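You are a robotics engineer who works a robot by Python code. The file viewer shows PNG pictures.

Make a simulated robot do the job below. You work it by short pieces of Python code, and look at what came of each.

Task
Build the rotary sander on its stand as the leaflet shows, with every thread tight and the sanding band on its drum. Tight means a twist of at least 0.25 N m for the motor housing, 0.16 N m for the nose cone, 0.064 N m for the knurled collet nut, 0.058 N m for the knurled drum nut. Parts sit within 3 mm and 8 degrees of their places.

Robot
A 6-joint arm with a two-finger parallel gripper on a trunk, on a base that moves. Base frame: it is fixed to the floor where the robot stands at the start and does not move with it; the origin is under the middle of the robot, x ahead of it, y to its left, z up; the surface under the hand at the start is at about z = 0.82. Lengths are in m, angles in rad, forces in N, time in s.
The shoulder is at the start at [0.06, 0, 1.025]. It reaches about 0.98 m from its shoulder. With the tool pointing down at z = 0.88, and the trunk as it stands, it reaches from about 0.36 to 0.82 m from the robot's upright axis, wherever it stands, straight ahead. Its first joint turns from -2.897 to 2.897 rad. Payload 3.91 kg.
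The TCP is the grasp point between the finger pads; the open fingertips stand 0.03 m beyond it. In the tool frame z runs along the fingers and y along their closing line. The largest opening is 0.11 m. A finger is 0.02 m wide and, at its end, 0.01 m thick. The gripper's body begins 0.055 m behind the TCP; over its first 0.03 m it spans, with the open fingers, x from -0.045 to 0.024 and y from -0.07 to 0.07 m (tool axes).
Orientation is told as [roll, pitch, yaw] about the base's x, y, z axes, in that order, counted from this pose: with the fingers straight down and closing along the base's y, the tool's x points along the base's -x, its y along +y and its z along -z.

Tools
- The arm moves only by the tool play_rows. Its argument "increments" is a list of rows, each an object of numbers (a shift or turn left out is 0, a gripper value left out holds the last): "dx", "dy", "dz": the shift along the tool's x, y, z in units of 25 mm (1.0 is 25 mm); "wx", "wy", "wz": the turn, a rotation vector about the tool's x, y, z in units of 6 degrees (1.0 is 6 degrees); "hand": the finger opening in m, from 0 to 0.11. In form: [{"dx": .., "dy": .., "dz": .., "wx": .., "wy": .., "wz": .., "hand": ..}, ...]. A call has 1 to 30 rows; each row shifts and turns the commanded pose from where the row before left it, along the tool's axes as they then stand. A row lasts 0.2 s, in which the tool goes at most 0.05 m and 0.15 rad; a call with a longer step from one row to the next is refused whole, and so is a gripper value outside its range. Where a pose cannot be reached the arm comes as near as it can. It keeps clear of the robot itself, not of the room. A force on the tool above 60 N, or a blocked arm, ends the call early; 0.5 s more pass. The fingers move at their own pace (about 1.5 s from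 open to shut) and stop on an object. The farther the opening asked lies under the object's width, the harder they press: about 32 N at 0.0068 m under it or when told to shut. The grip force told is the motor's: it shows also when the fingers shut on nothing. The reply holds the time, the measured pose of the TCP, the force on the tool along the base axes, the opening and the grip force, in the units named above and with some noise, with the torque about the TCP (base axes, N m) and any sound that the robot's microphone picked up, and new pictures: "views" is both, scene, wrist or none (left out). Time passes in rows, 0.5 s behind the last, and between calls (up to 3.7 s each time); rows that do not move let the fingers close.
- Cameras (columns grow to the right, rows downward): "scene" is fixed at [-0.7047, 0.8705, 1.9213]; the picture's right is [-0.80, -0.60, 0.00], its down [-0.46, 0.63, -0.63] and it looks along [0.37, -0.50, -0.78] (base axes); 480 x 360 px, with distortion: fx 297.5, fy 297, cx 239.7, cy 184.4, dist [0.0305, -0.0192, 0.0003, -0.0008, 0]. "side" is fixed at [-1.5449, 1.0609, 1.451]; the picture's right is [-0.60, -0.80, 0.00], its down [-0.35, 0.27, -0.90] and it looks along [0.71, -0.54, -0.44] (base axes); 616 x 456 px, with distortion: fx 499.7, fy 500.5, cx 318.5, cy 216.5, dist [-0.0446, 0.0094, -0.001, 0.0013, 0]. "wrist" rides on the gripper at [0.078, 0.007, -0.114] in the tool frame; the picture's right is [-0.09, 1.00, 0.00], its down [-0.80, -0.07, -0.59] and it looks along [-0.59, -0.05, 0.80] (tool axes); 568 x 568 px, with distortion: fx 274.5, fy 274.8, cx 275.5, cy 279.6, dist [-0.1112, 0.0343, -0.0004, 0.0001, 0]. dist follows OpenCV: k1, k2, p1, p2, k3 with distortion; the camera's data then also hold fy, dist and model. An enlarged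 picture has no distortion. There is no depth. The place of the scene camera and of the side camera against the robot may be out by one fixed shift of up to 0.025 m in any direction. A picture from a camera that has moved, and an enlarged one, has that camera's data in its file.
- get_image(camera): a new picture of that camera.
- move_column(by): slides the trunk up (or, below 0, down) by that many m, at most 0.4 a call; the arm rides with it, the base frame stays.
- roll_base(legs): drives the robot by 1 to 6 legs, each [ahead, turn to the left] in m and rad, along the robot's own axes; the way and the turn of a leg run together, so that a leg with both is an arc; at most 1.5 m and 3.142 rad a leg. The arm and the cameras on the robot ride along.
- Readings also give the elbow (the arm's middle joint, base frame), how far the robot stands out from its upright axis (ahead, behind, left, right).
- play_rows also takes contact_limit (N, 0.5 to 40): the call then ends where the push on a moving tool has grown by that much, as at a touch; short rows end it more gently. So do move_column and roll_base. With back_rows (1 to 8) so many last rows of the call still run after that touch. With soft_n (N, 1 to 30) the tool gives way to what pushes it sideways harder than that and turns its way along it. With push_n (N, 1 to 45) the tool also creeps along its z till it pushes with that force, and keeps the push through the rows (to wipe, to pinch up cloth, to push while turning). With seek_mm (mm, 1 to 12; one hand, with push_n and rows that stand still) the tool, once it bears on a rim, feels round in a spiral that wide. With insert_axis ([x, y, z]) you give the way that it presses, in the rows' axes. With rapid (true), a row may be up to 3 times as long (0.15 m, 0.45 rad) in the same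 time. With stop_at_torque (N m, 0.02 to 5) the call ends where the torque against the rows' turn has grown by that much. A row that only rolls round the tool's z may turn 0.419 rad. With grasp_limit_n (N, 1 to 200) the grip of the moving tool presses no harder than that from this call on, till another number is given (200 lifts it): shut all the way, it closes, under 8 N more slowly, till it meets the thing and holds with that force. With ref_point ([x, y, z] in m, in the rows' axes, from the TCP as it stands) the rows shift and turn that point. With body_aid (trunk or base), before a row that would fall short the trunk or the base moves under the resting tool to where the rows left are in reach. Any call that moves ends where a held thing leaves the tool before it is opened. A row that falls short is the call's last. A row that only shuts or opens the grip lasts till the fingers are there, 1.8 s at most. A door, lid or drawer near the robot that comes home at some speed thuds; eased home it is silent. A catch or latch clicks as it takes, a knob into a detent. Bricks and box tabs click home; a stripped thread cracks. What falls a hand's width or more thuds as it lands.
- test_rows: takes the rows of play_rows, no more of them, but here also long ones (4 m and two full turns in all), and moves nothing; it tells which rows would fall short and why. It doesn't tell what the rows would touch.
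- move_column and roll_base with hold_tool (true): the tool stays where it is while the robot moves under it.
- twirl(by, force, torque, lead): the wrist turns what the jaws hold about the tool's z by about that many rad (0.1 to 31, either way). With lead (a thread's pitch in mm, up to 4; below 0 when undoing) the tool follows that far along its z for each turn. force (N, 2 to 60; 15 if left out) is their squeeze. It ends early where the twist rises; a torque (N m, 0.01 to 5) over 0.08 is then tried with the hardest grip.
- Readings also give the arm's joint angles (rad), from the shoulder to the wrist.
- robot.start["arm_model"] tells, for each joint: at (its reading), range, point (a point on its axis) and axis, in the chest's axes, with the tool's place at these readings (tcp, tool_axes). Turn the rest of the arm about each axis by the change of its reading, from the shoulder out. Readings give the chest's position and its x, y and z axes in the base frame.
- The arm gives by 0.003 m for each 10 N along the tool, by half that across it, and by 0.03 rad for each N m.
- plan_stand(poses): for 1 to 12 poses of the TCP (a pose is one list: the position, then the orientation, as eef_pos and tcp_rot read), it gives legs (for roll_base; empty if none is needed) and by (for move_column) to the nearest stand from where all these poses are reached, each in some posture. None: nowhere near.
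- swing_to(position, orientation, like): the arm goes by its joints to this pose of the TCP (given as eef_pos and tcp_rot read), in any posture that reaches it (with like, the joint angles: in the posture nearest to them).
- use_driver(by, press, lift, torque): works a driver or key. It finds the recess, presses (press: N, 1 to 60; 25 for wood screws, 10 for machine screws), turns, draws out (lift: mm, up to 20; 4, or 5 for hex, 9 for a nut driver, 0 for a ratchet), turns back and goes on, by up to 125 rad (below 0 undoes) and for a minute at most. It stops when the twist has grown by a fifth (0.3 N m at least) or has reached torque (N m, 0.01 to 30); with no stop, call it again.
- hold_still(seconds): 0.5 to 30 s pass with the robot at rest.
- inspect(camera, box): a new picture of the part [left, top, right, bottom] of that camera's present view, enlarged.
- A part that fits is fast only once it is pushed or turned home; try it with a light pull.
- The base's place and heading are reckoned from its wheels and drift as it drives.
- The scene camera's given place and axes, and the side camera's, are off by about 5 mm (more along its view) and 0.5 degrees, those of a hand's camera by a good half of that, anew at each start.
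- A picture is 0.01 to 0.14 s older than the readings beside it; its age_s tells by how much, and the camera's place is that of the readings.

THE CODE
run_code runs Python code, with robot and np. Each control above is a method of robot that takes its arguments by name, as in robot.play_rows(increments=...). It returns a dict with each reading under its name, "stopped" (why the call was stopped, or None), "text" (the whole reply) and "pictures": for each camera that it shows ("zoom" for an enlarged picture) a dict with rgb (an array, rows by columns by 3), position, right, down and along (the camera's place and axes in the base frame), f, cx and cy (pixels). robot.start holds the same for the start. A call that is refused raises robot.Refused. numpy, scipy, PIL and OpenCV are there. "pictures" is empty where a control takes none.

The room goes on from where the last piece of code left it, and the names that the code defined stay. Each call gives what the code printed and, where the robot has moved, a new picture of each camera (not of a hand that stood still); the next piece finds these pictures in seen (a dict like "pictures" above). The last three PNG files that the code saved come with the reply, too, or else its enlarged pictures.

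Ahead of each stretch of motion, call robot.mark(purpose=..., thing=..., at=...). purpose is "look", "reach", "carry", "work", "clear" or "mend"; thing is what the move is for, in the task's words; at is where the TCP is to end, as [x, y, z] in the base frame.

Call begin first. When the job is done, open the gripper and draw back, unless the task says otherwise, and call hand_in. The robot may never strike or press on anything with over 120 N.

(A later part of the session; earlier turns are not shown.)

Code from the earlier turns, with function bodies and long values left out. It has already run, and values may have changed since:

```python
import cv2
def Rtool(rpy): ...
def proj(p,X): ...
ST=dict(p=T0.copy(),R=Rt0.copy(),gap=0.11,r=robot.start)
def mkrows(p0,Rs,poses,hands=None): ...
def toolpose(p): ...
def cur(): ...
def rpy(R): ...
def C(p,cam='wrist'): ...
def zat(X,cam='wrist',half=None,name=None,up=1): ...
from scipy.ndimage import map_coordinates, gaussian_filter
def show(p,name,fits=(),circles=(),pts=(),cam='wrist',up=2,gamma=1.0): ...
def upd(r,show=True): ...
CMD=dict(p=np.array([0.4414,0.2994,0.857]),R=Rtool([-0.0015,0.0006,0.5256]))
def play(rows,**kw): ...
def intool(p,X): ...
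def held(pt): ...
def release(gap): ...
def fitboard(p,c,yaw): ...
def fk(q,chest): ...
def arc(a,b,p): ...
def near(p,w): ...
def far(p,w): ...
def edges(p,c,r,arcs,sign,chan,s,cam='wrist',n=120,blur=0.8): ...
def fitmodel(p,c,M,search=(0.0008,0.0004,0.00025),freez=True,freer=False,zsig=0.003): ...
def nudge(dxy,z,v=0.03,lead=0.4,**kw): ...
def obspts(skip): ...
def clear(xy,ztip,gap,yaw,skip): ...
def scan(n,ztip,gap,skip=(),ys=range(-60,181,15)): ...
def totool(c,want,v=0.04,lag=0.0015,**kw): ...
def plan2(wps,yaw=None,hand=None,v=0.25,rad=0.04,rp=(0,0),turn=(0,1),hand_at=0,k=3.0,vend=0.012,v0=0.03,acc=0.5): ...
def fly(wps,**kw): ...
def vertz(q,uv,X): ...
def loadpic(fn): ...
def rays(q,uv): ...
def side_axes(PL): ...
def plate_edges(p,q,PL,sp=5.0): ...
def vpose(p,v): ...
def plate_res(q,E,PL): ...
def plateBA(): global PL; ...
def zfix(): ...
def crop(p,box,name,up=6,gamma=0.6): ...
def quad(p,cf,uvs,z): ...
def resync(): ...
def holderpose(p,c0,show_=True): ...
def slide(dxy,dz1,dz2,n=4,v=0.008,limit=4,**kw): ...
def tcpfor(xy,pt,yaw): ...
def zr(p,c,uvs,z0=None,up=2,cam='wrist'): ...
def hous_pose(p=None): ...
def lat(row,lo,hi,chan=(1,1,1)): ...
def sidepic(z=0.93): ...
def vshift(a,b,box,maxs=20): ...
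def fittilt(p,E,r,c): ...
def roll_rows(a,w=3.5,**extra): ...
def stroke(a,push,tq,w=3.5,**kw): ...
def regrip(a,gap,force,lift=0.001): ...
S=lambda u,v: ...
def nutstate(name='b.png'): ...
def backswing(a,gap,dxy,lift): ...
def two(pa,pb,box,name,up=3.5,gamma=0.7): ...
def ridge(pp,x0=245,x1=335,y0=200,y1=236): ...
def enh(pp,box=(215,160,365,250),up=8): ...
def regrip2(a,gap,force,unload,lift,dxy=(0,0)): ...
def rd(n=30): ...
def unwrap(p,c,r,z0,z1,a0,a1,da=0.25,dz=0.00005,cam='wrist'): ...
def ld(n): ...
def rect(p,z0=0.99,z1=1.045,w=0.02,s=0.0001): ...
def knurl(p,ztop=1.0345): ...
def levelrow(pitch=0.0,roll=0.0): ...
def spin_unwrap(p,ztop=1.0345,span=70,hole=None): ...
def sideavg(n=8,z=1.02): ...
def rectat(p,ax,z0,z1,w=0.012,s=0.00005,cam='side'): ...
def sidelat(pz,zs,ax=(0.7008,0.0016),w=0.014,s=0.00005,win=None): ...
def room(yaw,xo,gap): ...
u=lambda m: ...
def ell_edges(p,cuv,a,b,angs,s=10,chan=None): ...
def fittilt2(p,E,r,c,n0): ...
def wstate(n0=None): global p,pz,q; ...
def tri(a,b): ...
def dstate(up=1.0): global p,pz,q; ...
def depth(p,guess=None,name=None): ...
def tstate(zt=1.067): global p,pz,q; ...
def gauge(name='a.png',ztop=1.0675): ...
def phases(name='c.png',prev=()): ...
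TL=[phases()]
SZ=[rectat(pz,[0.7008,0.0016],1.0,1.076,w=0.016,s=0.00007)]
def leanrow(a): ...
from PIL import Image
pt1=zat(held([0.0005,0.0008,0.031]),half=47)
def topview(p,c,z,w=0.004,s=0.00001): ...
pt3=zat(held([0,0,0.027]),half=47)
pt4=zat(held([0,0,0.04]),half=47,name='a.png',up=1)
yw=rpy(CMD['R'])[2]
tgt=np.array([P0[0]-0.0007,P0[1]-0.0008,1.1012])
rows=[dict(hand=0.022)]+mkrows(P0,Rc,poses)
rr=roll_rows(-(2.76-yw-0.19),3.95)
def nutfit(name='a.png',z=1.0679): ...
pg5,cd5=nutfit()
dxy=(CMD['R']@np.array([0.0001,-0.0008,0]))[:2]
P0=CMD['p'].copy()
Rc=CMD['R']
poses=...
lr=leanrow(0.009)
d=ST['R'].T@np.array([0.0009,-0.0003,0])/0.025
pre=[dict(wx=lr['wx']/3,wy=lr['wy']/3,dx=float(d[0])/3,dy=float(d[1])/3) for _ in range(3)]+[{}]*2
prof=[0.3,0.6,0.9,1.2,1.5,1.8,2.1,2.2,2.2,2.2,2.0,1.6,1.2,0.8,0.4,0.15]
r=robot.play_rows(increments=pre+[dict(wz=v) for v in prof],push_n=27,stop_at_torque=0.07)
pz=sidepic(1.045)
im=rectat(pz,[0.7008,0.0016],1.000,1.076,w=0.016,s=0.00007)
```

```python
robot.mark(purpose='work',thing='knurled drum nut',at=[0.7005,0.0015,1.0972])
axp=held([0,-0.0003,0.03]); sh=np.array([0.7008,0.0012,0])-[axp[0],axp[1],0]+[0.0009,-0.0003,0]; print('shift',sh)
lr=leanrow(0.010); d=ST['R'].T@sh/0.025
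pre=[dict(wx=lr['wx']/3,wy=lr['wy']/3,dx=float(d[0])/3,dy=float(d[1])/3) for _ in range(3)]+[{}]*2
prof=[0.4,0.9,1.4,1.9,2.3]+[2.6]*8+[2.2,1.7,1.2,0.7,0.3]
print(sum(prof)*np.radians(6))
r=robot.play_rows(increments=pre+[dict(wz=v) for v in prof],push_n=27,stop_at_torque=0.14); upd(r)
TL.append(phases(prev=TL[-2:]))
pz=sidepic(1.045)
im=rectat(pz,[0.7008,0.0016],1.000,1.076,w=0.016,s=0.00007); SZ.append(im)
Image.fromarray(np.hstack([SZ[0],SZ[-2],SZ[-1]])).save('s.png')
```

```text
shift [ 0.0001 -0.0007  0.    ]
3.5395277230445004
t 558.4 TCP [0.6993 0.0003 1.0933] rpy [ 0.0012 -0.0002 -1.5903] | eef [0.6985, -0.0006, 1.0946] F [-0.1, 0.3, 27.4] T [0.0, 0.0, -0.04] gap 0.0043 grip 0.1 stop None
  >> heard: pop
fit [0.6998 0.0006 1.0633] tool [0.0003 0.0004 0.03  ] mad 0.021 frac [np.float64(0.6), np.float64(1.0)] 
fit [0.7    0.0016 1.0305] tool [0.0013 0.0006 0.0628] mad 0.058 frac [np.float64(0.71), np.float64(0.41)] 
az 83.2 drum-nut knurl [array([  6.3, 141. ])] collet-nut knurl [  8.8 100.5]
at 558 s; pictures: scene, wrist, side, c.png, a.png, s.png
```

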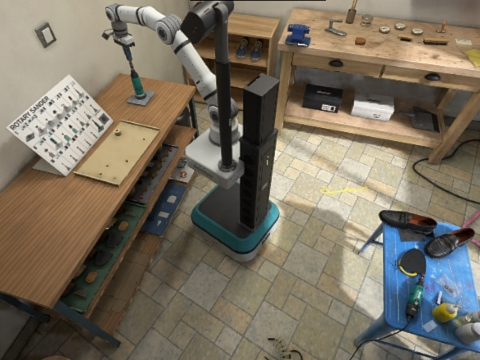

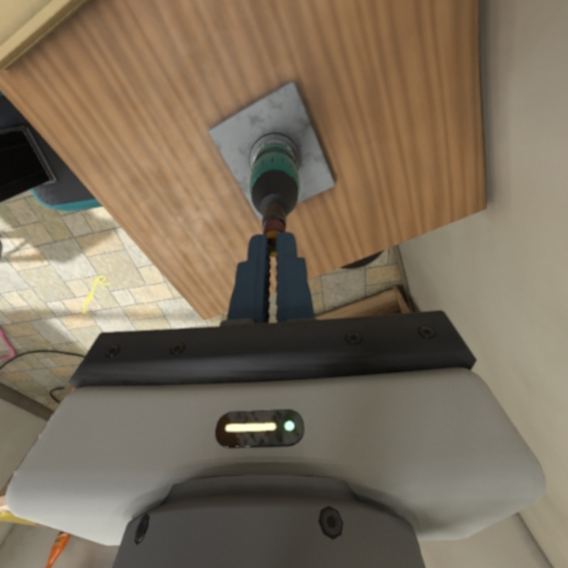

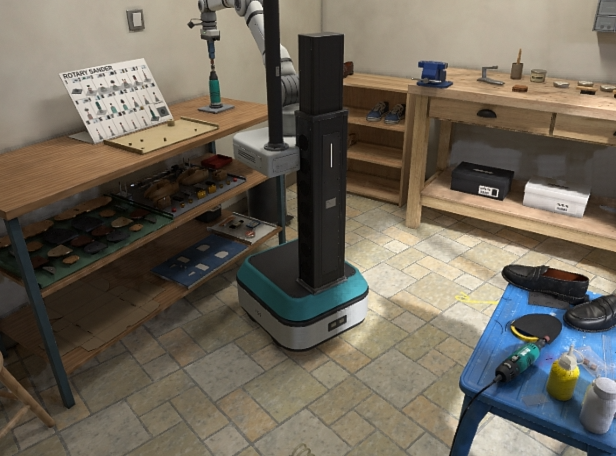

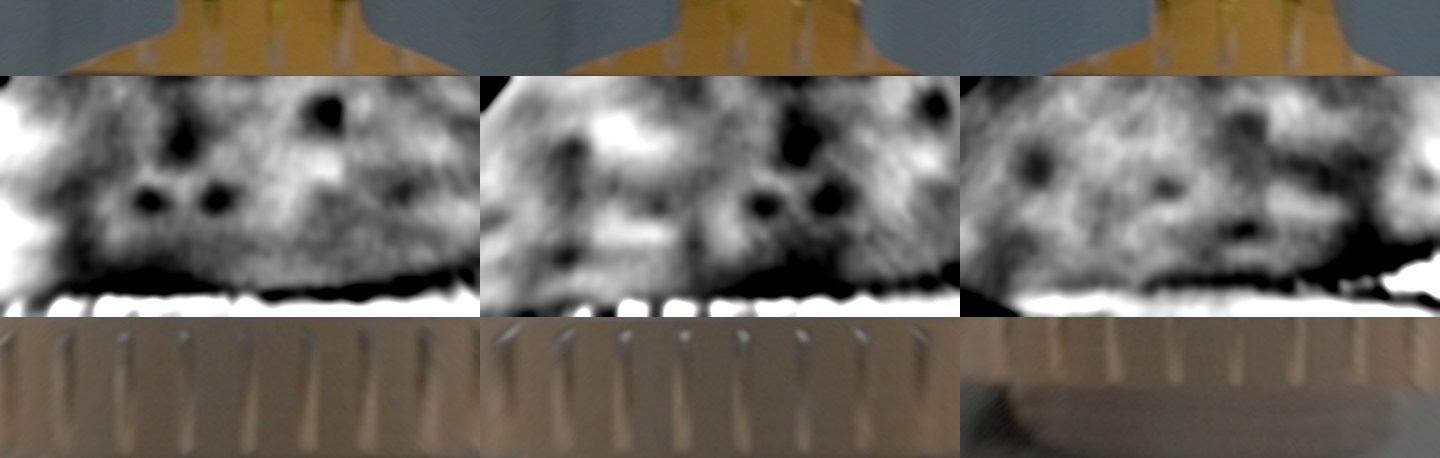

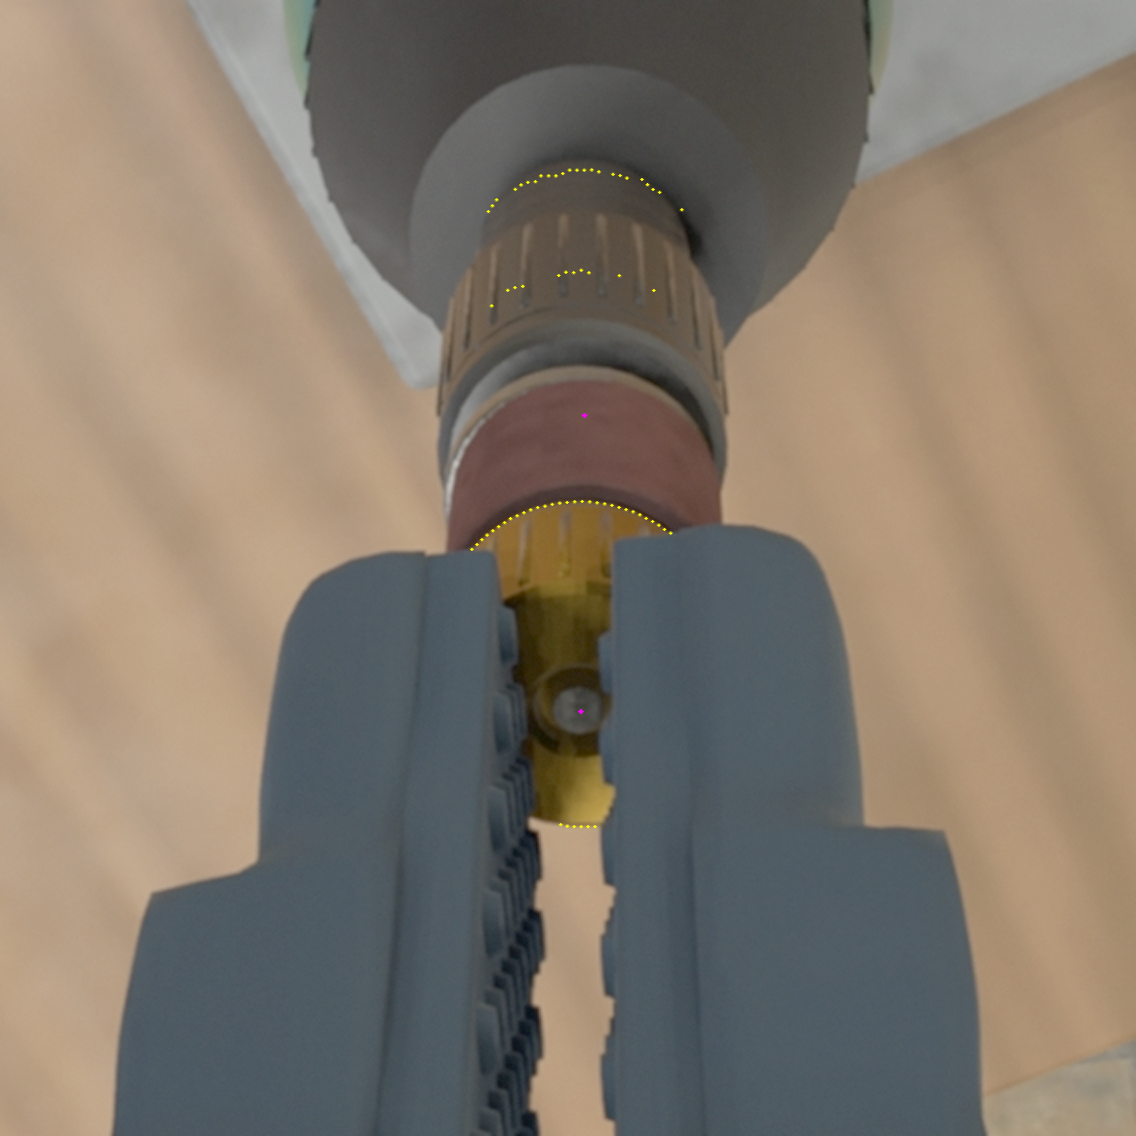

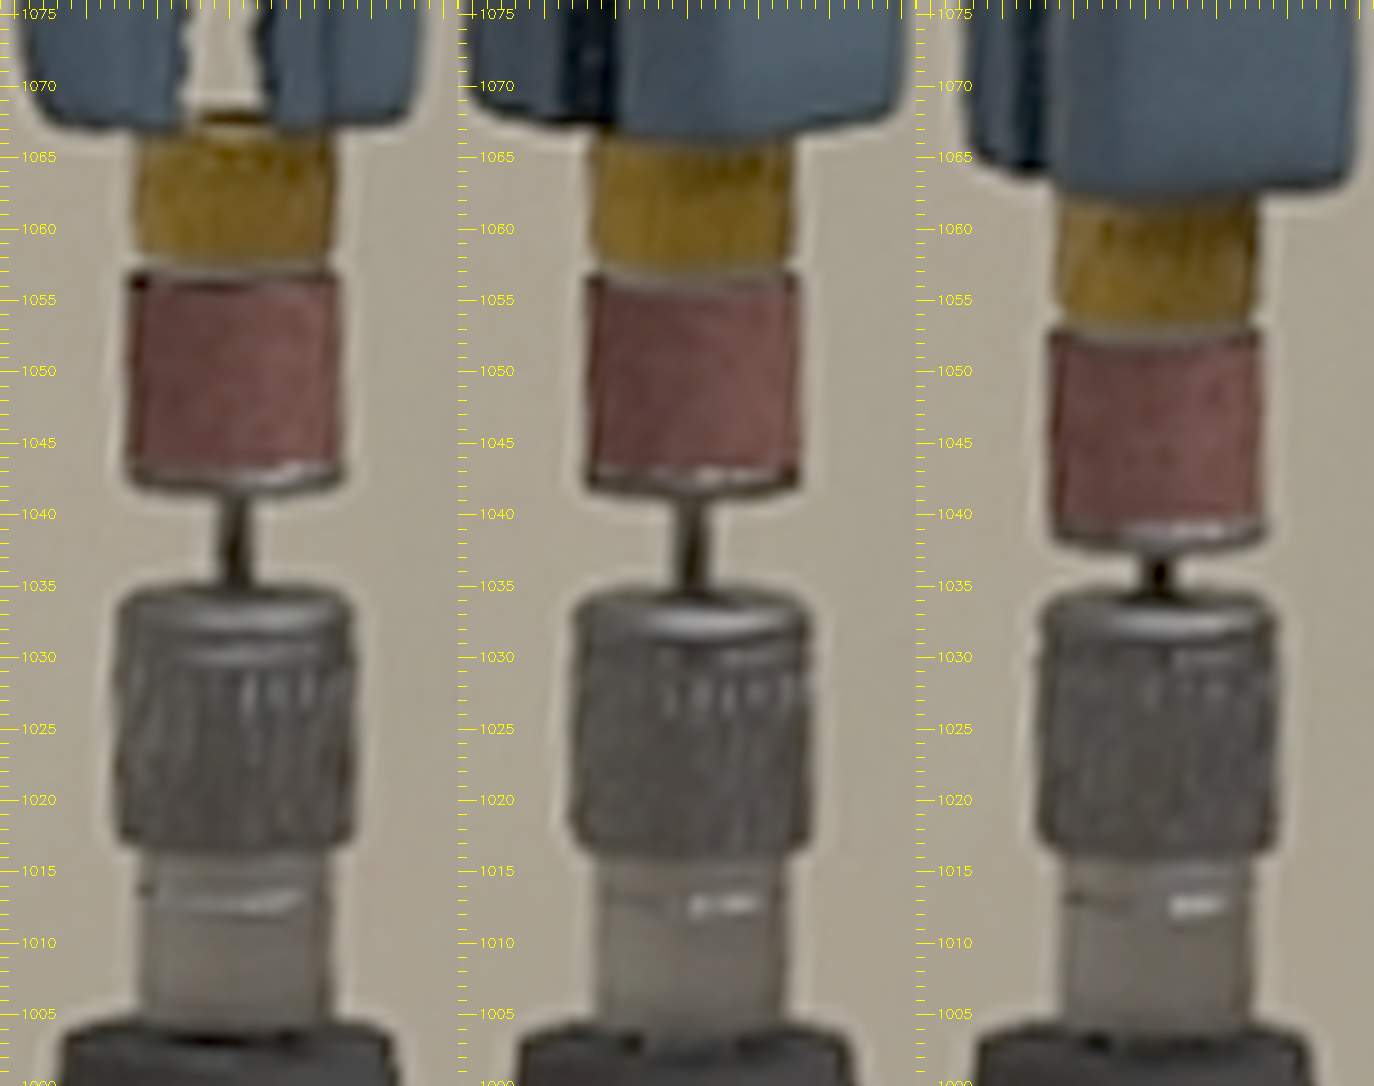

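```python
def stackz(X,n=6,half=47):
    ps=[zat(X,half=half) for _ in range(n)]
    p=dict(ps[0]); p['rgb']=np.mean([q_['rgb'].astype(np.float32) for q_ in ps],0).round().astype(np.uint8)
    for k in ('_im','_b'): p.pop(k,None)
    return p
pt6=stackz(held([0,0,0.04]))
zt=ST['p'][2]-0.030
cd6=fitmodel(pt6,[*held([0,0,0.03])[:2],zt],[(0.0069,0,[(-10,10)],0),(0.0074,-0.0087,[(135,225)],0)],search=(0.0012,0.0005,0.0002),freez=False)
def enh(p,c,z,w=0.0085,s=0.00003):
    q=C(p); d=q['position'][:2]-np.array(c[:2]); d/=np.linalg.norm(d); n=np.array([d[1],-d[0]])
    U=np.arange(-w,w,s); V=np.arange(w,-w,-s)
    X=np.stack([c[0]+n[0]*U[None]+d[0]*V[:,None],c[1]+n[1]*U[None]+d[1]*V[:,None],z+0*U[None]+0*V[:,None]],-1)
    uv=proj(q,X).astype(np.float32); g=cv2.remap(p['rgb'],uv[...,0],uv[...,1],cv2.INTER_CUBIC).astype(float)[...,:2].mean(-1)
    g=gaussian_filter(g,4)/gaussian_filter(g,20); return np.clip(128+(g-1)*2500,0,255).astype(np.uint8)
cd3=fitmodel(pt3,[0.7028,0.0013,1.064],[(0.0069,0,[(-40,40)],0),(0.0074,-0.0087,[(135,225)],0)],search=(0.0006,0.0003,0.0002),freez=False)
Image.fromarray(np.hstack([enh(pt3,cd3['c'],cd3['c'][2]),enh(pg5,cd5['c'],cd5['c'][2]),enh(pt6,cd6['c'],zt)])).save('e.png')
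Image.fromarray(np.hstack([topview(pt3,cd3['c'],cd3['c'][2])[:,100:700],topview(pg5,cd5['c'],cd5['c'][2])[:,100:700],topview(pt6,cd6['c'],zt)[:,100:700]])).save('t.png')
```

```text
fit [0.6998 0.0006 1.0633] tool [0.0003 0.0004 0.03  ] mad 0.025 frac [np.float64(0.71), np.float64(1.0)] 
fit [0.7027 0.0013 1.064 ] tool [-0.0002 -0.0022  0.0222] mad 0.033 frac [np.float64(1.0), np.float64(1.0)] 
tan view 0.6087074113518726
tan view 0.5670482660283974
tan view 0.5748834046200828
at 558 s; pictures: e.png, t.png
```

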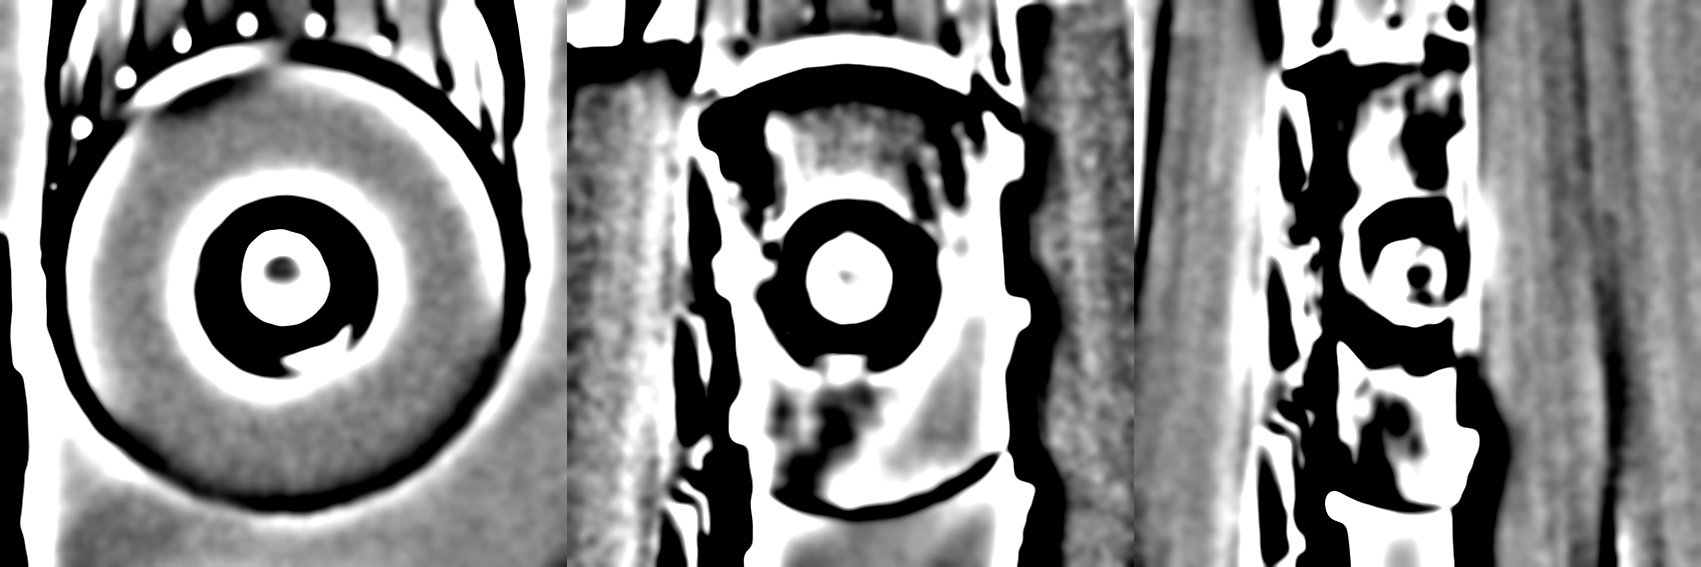

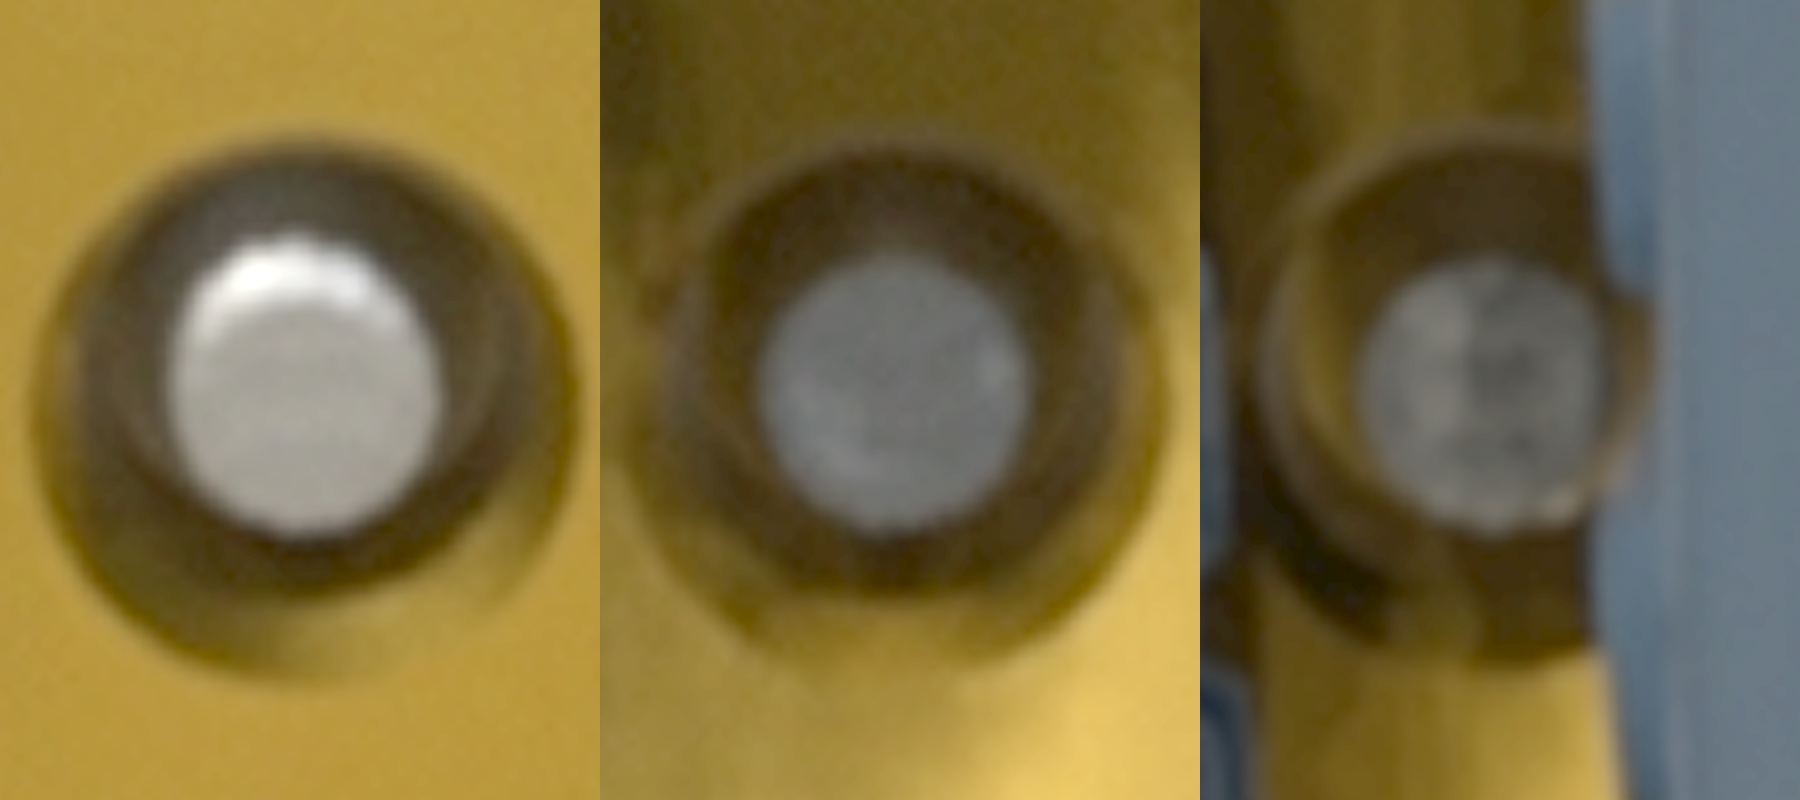

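```python
def bandtile(p,c):
    q=C(p); zt=c[2]; az=np.degrees(np.arctan2(*(q['position'][:2]-c[:2])[::-1]))
    ud,A,Z=unwrap(p,c,0.0074,zt-0.0085,zt-0.001,az-60,az+60,dz=0.0001)
    ub,_,_=unwrap(p,c,0.00765,zt-0.0235,zt-0.0115,az-60,az+60,dz=0.00005)
    g=ub.astype(float)[...,0]; g=gaussian_filter(g,4)/gaussian_filter(g,(30,60)); t=np.clip(128+(g-1)*1500,0,255).astype(np.uint8)
    print('az',az)
    return np.vstack([(255*(ud/255.)**0.6).astype(np.uint8),np.dstack([t]*3)])
Mn=[(0.0069,0,[(-40,40)],0),(0.0074,-0.0087,[(135,225)],0)]
pp_,RR_=toolpose(pt4); c4=fitmodel(pt4,pp_+RR_@[-0.0005,-0.0003,0.0200],Mn,search=(0.0012,0.0005,0.0002),freez=False)
pp_,RR_=toolpose(pt1); c1=fitmodel(pt1,pp_+RR_@[0.0005,0.0008,0.030],[(0.0074,-0.0087,[(135,225)],0)],search=(0.0008,0.0004,0.0002),freez=False)
Image.fromarray(np.hstack([bandtile(pt1,c1['c']),bandtile(pt3,cd3['c']),bandtile(pt4,c4['c'])])).save('c.png')
Image.fromarray(np.hstack([TL[-2][:316],bandtile(pt6,cd6['c'])[:316]])).save('d.png')
```

```text
fit [0.703  0.0025 1.0677] tool [-0.0018 -0.      0.02  ] mad 0.027 frac [np.float64(1.0), np.float64(0.57)] 
fit [0.6996 0.0007 1.0639] tool [0.0005 0.0008 0.03  ] mad 0.022 frac [np.float64(1.0)] 
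az 166.6280474530424
az 164.53384645168197
az 165.69656397898302
az 83.22173273531813
at 558 s; pictures: c.png, d.png
```

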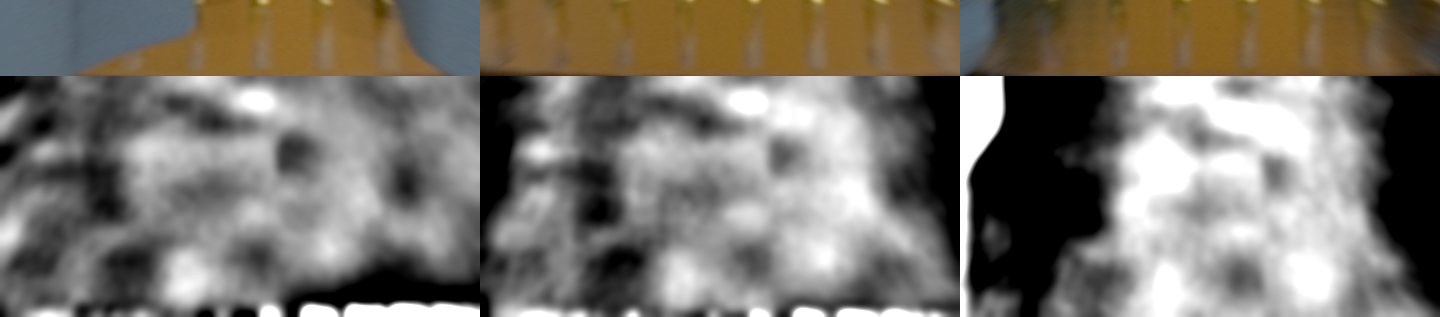

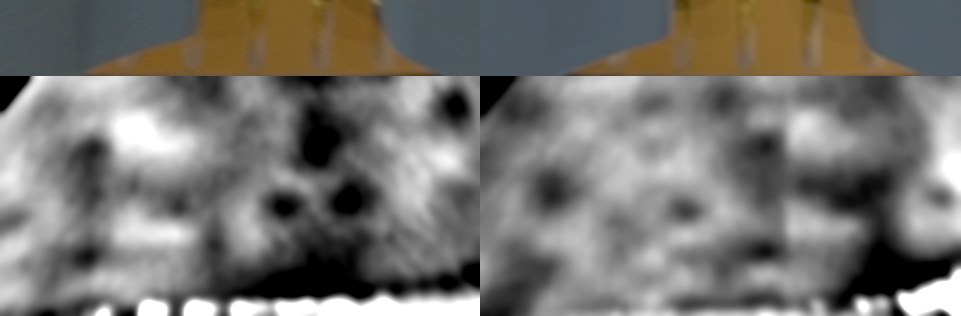

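```python
robot.mark(purpose='mend',thing='mandrel',at=[0.7005,0.001,1.089])
lr=leanrow(-0.010); d=ST['R'].T@np.array([-0.0005,0.0008,0])/0.025
rows=[dict(wx=lr['wx']*f,wy=lr['wy']*f,dx=float(d[0])*f,dy=float(d[1])*f) for f in (0.4,0.35,0.25)]+[{}]*2
r=robot.play_rows(increments=rows,push_n=1); upd(r)
yw=rpy(ST['R'])[2]; CMD['p']=ST['p'].copy(); CMD['R']=Rtool([0,0,yw]); Rc=CMD['R']
pt7=zat(held([0,0,0.04]),half=47); zt=ST['p'][2]-0.030
cd7=fitmodel(pt7,[*held([0,0,0.03])[:2],zt],[(0.0069,0,[(-10,10)],0),(0.0074,-0.0087,[(135,225)],0)],search=(0.0015,0.0005,0.0002),freez=False)
cc7=fitmodel(pt7,[*cd7['c'][:2],zt-0.0297],[(0.0085,-0.0165,[(130,230)],0),(0.0085,-0.001,[(140,220)],0)],search=(0.0012,0.0004,0.0002),freez=False)
show(pt7,'a.png',fits=[cd7,cc7],up=2,gamma=0.6)
```

```text
t 559.6 TCP [0.7006 0.0013 1.0947] rpy [-0.0062  0.0003 -1.5898] | eef [0.6995, 0.0004, 1.0954] F [-0.3, -0.6, 0.4] T [-0.01, -0.01, 0.02] gap 0.0043 grip 0.3 stop None
  >> mean force: [-0.59, -0.26, 2.29]
fit [0.7008 0.0016 1.0647] tool [0.0003 0.0003 0.03  ] mad 0.026 frac [np.float64(0.71), np.float64(1.0)] 
fit [0.7005 0.0015 1.035 ] tool [0.0002 0.0003 0.0597] mad 0.021 frac [np.float64(0.44), np.float64(1.0)]
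at 560 s; pictures: scene, wrist, side, a.png
```

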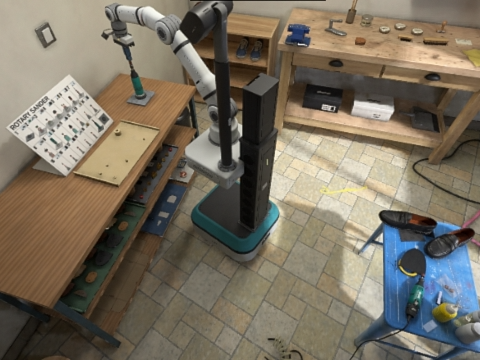

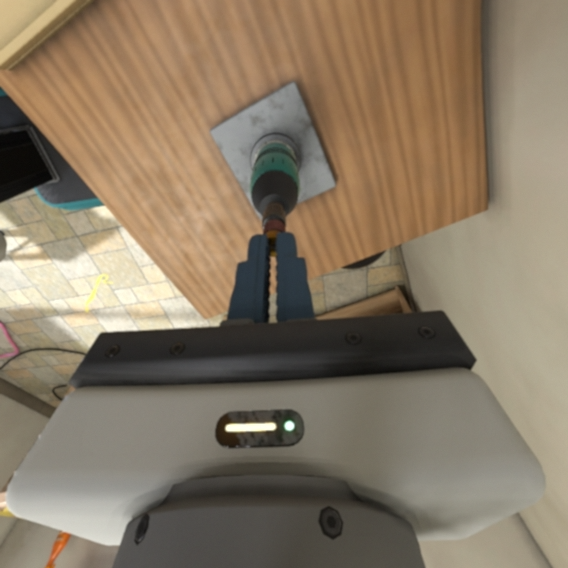

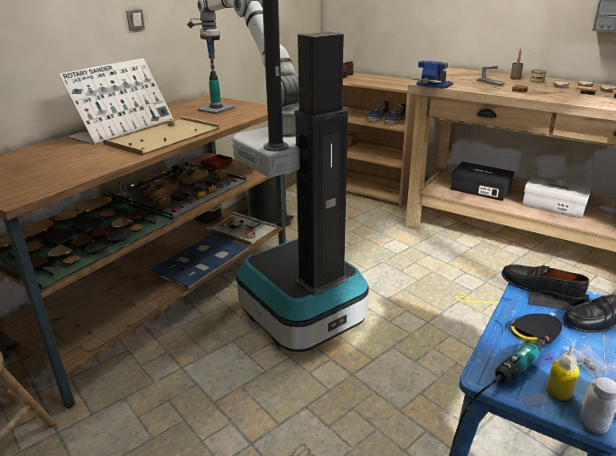

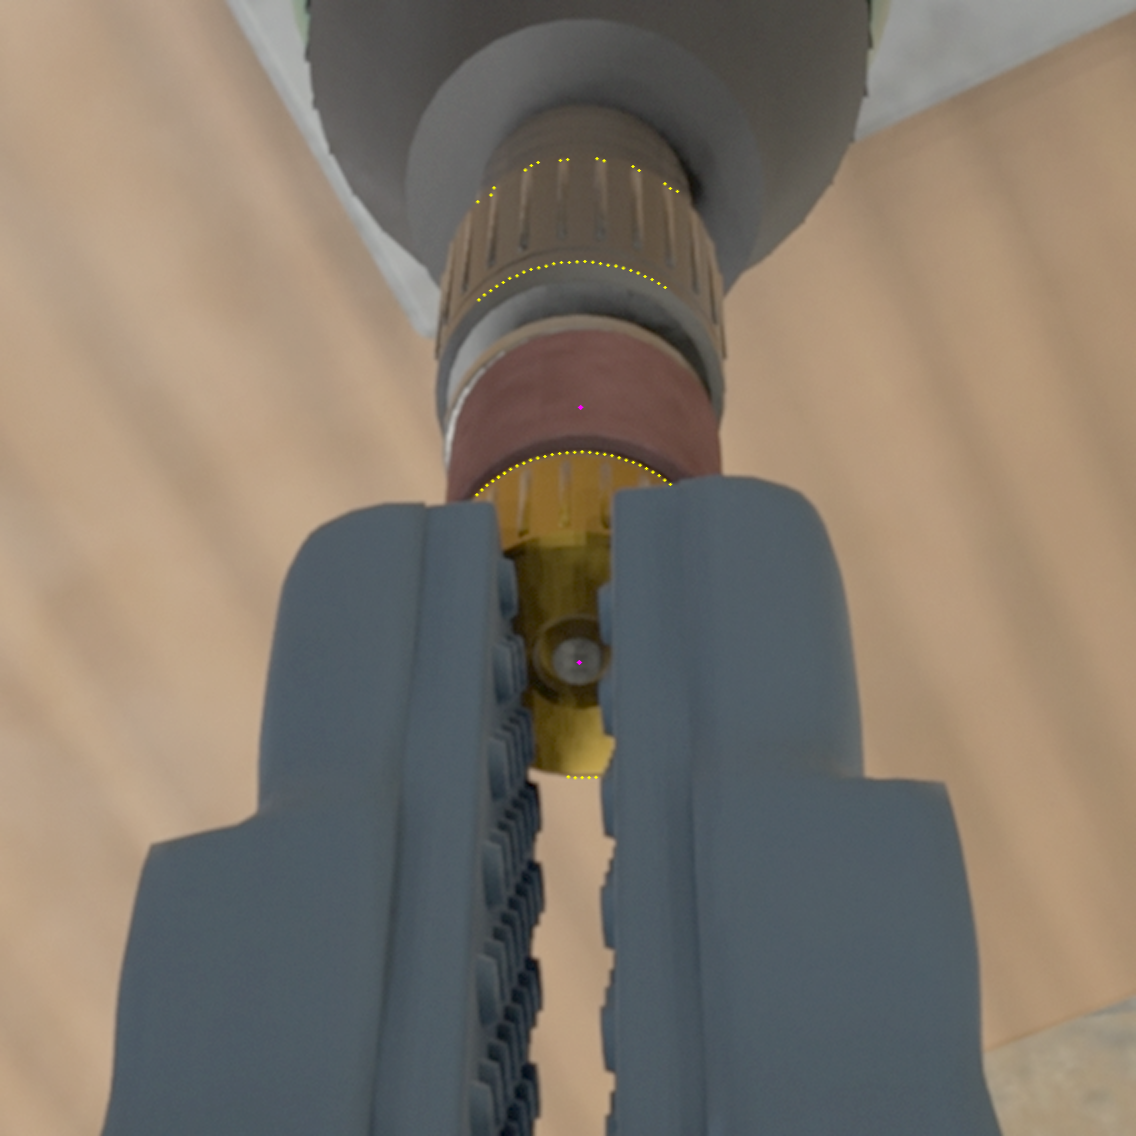

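```python
robot.mark(purpose='mend',thing='mandrel',at=[0.7008,0.0015,1.0895])
P0=CMD['p'].copy(); Rc=CMD['R']; o=Rc@np.array([0.0002,0.0004,0])
poses=[(P0+o*f+[0,0,z],Rc) for f,z in ((0.5,0.0022),(1,0.003),(1,0.002),(1,-0.0005),(1,-0.003),(1,-0.0042))]
r=play(mkrows(P0,Rc,poses,[0.022]*6),contact_limit=4)
pt8=stackz(held([0,0,0.027]))
cd8=fitmodel(pt8,[*held([0,0,0.025])[:2],1.0645],[(0.0069,0,[(-40,40)],0),(0.0074,-0.0087,[(135,225)],0)],search=(0.002,0.0006,0.0002),freez=True)
show(pt8,'a.png',fits=[cd8],up=1,gamma=0.6)
off=intool(pt8,cd8['c']); print(off)
if not r['stopped'] and abs(off[1]+0.0003)<0.0013 and abs(off[0])<0.003 and r['finger_gap']>0.019:
    r=play([dict(hand=0.0)],grasp_limit_n=20)
pz=sidepic(1.045)
im=rectat(pz,[0.7008,0.0016],1.000,1.076,w=0.016,s=0.00007); SZ.append(im)
Image.fromarray(np.hstack([SZ[0],SZ[-2],SZ[-1]])).save('s.png')
Image.fromarray(np.hstack([topview(pt3,cd3['c'],cd3['c'][2])[:,100:700],topview(pt8,cd8['c'],cd8['c'][2])[:,100:700]])).save('t.png')
```

```text
t 561.2 TCP [0.7019 0.0015 1.0913] rpy [-0.0066  0.0004 -1.5906] | eef [0.7008, 0.0003, 1.0913] F [0.1, 0.3, -0.2] T [-0.03, -0.02, -0.01] gap 0.0224 grip 0.1 stop None
   err mm [0.8992 0.021  0.7987] cmd rpy [ 0.      0.     -1.5898]
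fit [ 0.6996 -0.0007  1.0626] tool [-0.0023 -0.0021  0.0287] mad 0.081 frac [np.float64(0.63), np.float64(0.57)] 
[-0.0023 -0.0021  0.0287]
tan view 0.6087074113518726
tan view 0.6004882162595613
at 561 s; pictures: scene, wrist, side, a.png, s.png, t.png
```

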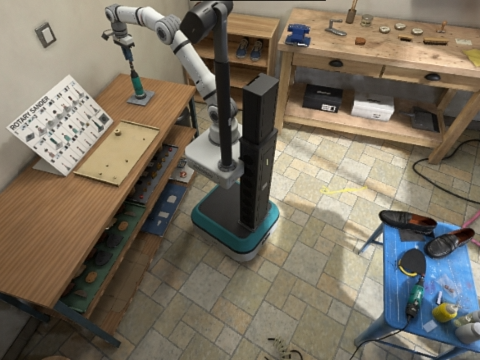

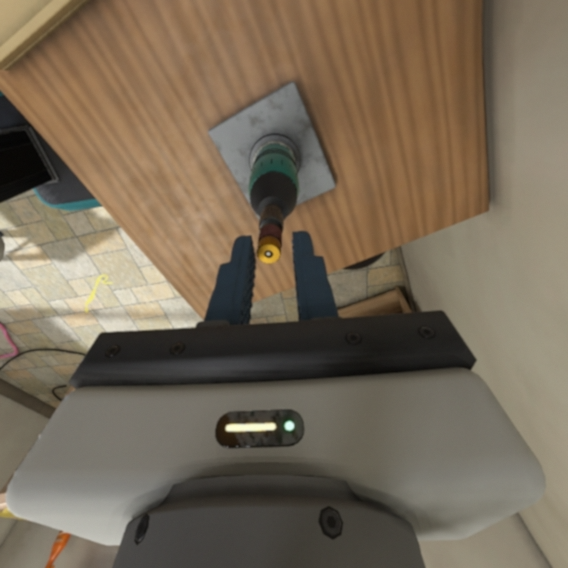

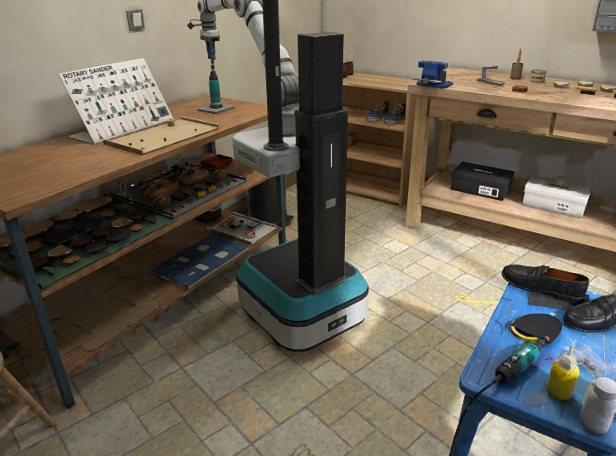

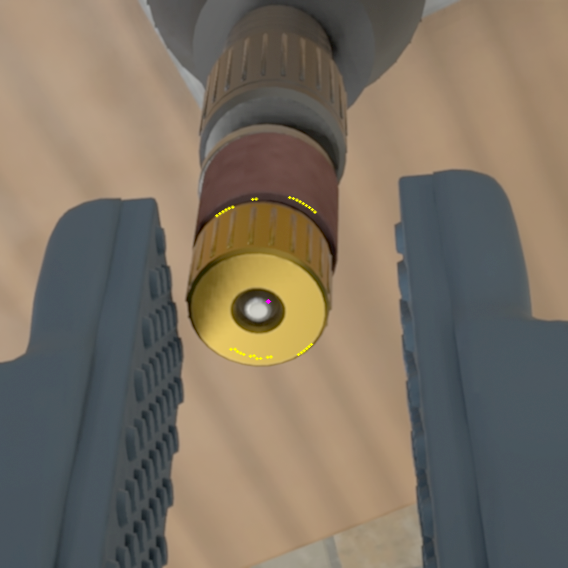

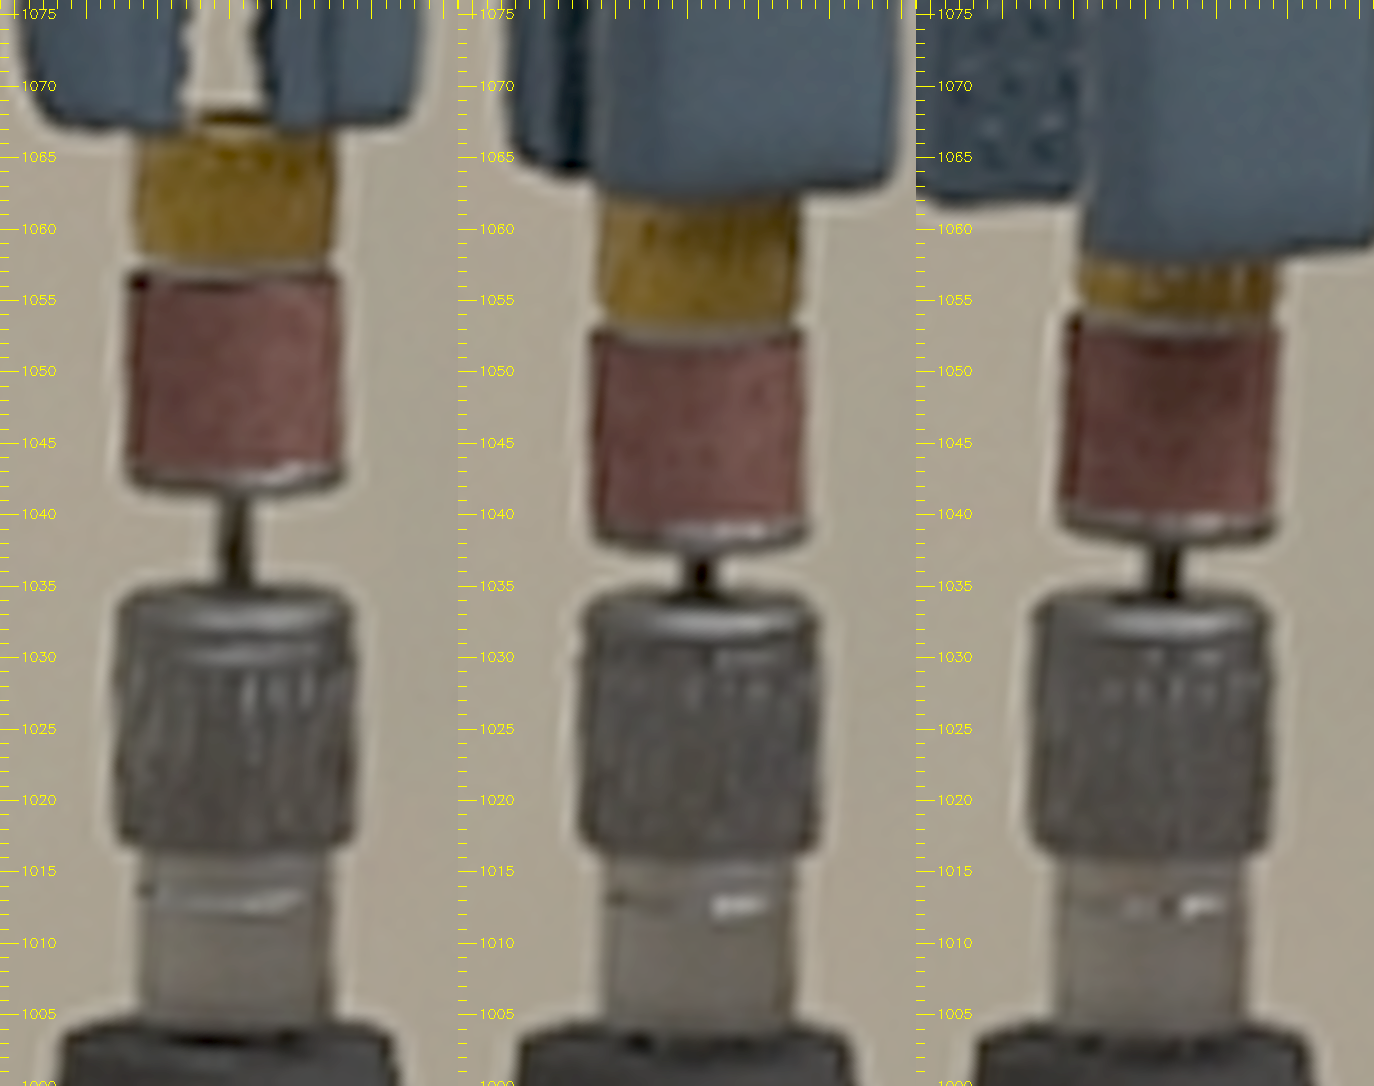

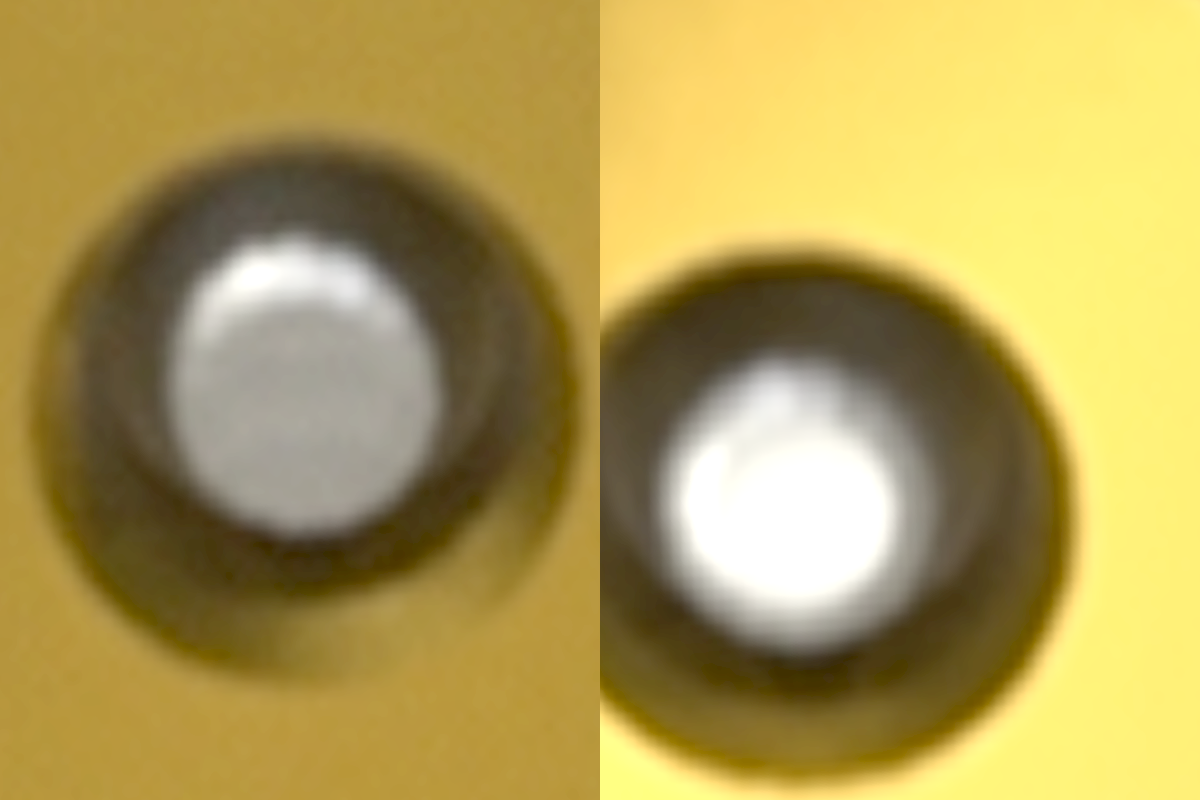

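```python
robot.mark(purpose='mend',thing='mandrel',at=[0.7008,0.0012,1.0893])
d=CMD['R'].T@np.array([-0.0009,-0.0003,-0.0016])/0.025
r=play([dict(dx=float(d[0]),dy=float(d[1]),dz=float(d[2])),dict(hand=0.0)],grasp_limit_n=20)
pz=sidepic(1.045)
im=rectat(pz,[0.7008,0.0016],1.000,1.076,w=0.016,s=0.00007); SZ.append(im)
Image.fromarray(np.hstack([SZ[0],SZ[-2],SZ[-1]])).save('s.png')
pt9=zat(held([0,0,0.04]),half=47,name='a.png',up=1)
```

```text
t 562.3 TCP [0.7011 0.0023 1.0892] rpy [-0.008  -0.0002 -1.591 ] | eef [0.7007, 0.0014, 1.0889] F [-0.8, 0.2, -0.5] T [0.0, 0.0, 0.02] gap 0.0135 grip 17.8 stop None
  >> heard: snap
   err mm [1.0043 1.0683 0.2505] cmd rpy [ 0.      0.     -1.5898]
at 562 s; pictures: scene, wrist, side, s.png, a.png
```

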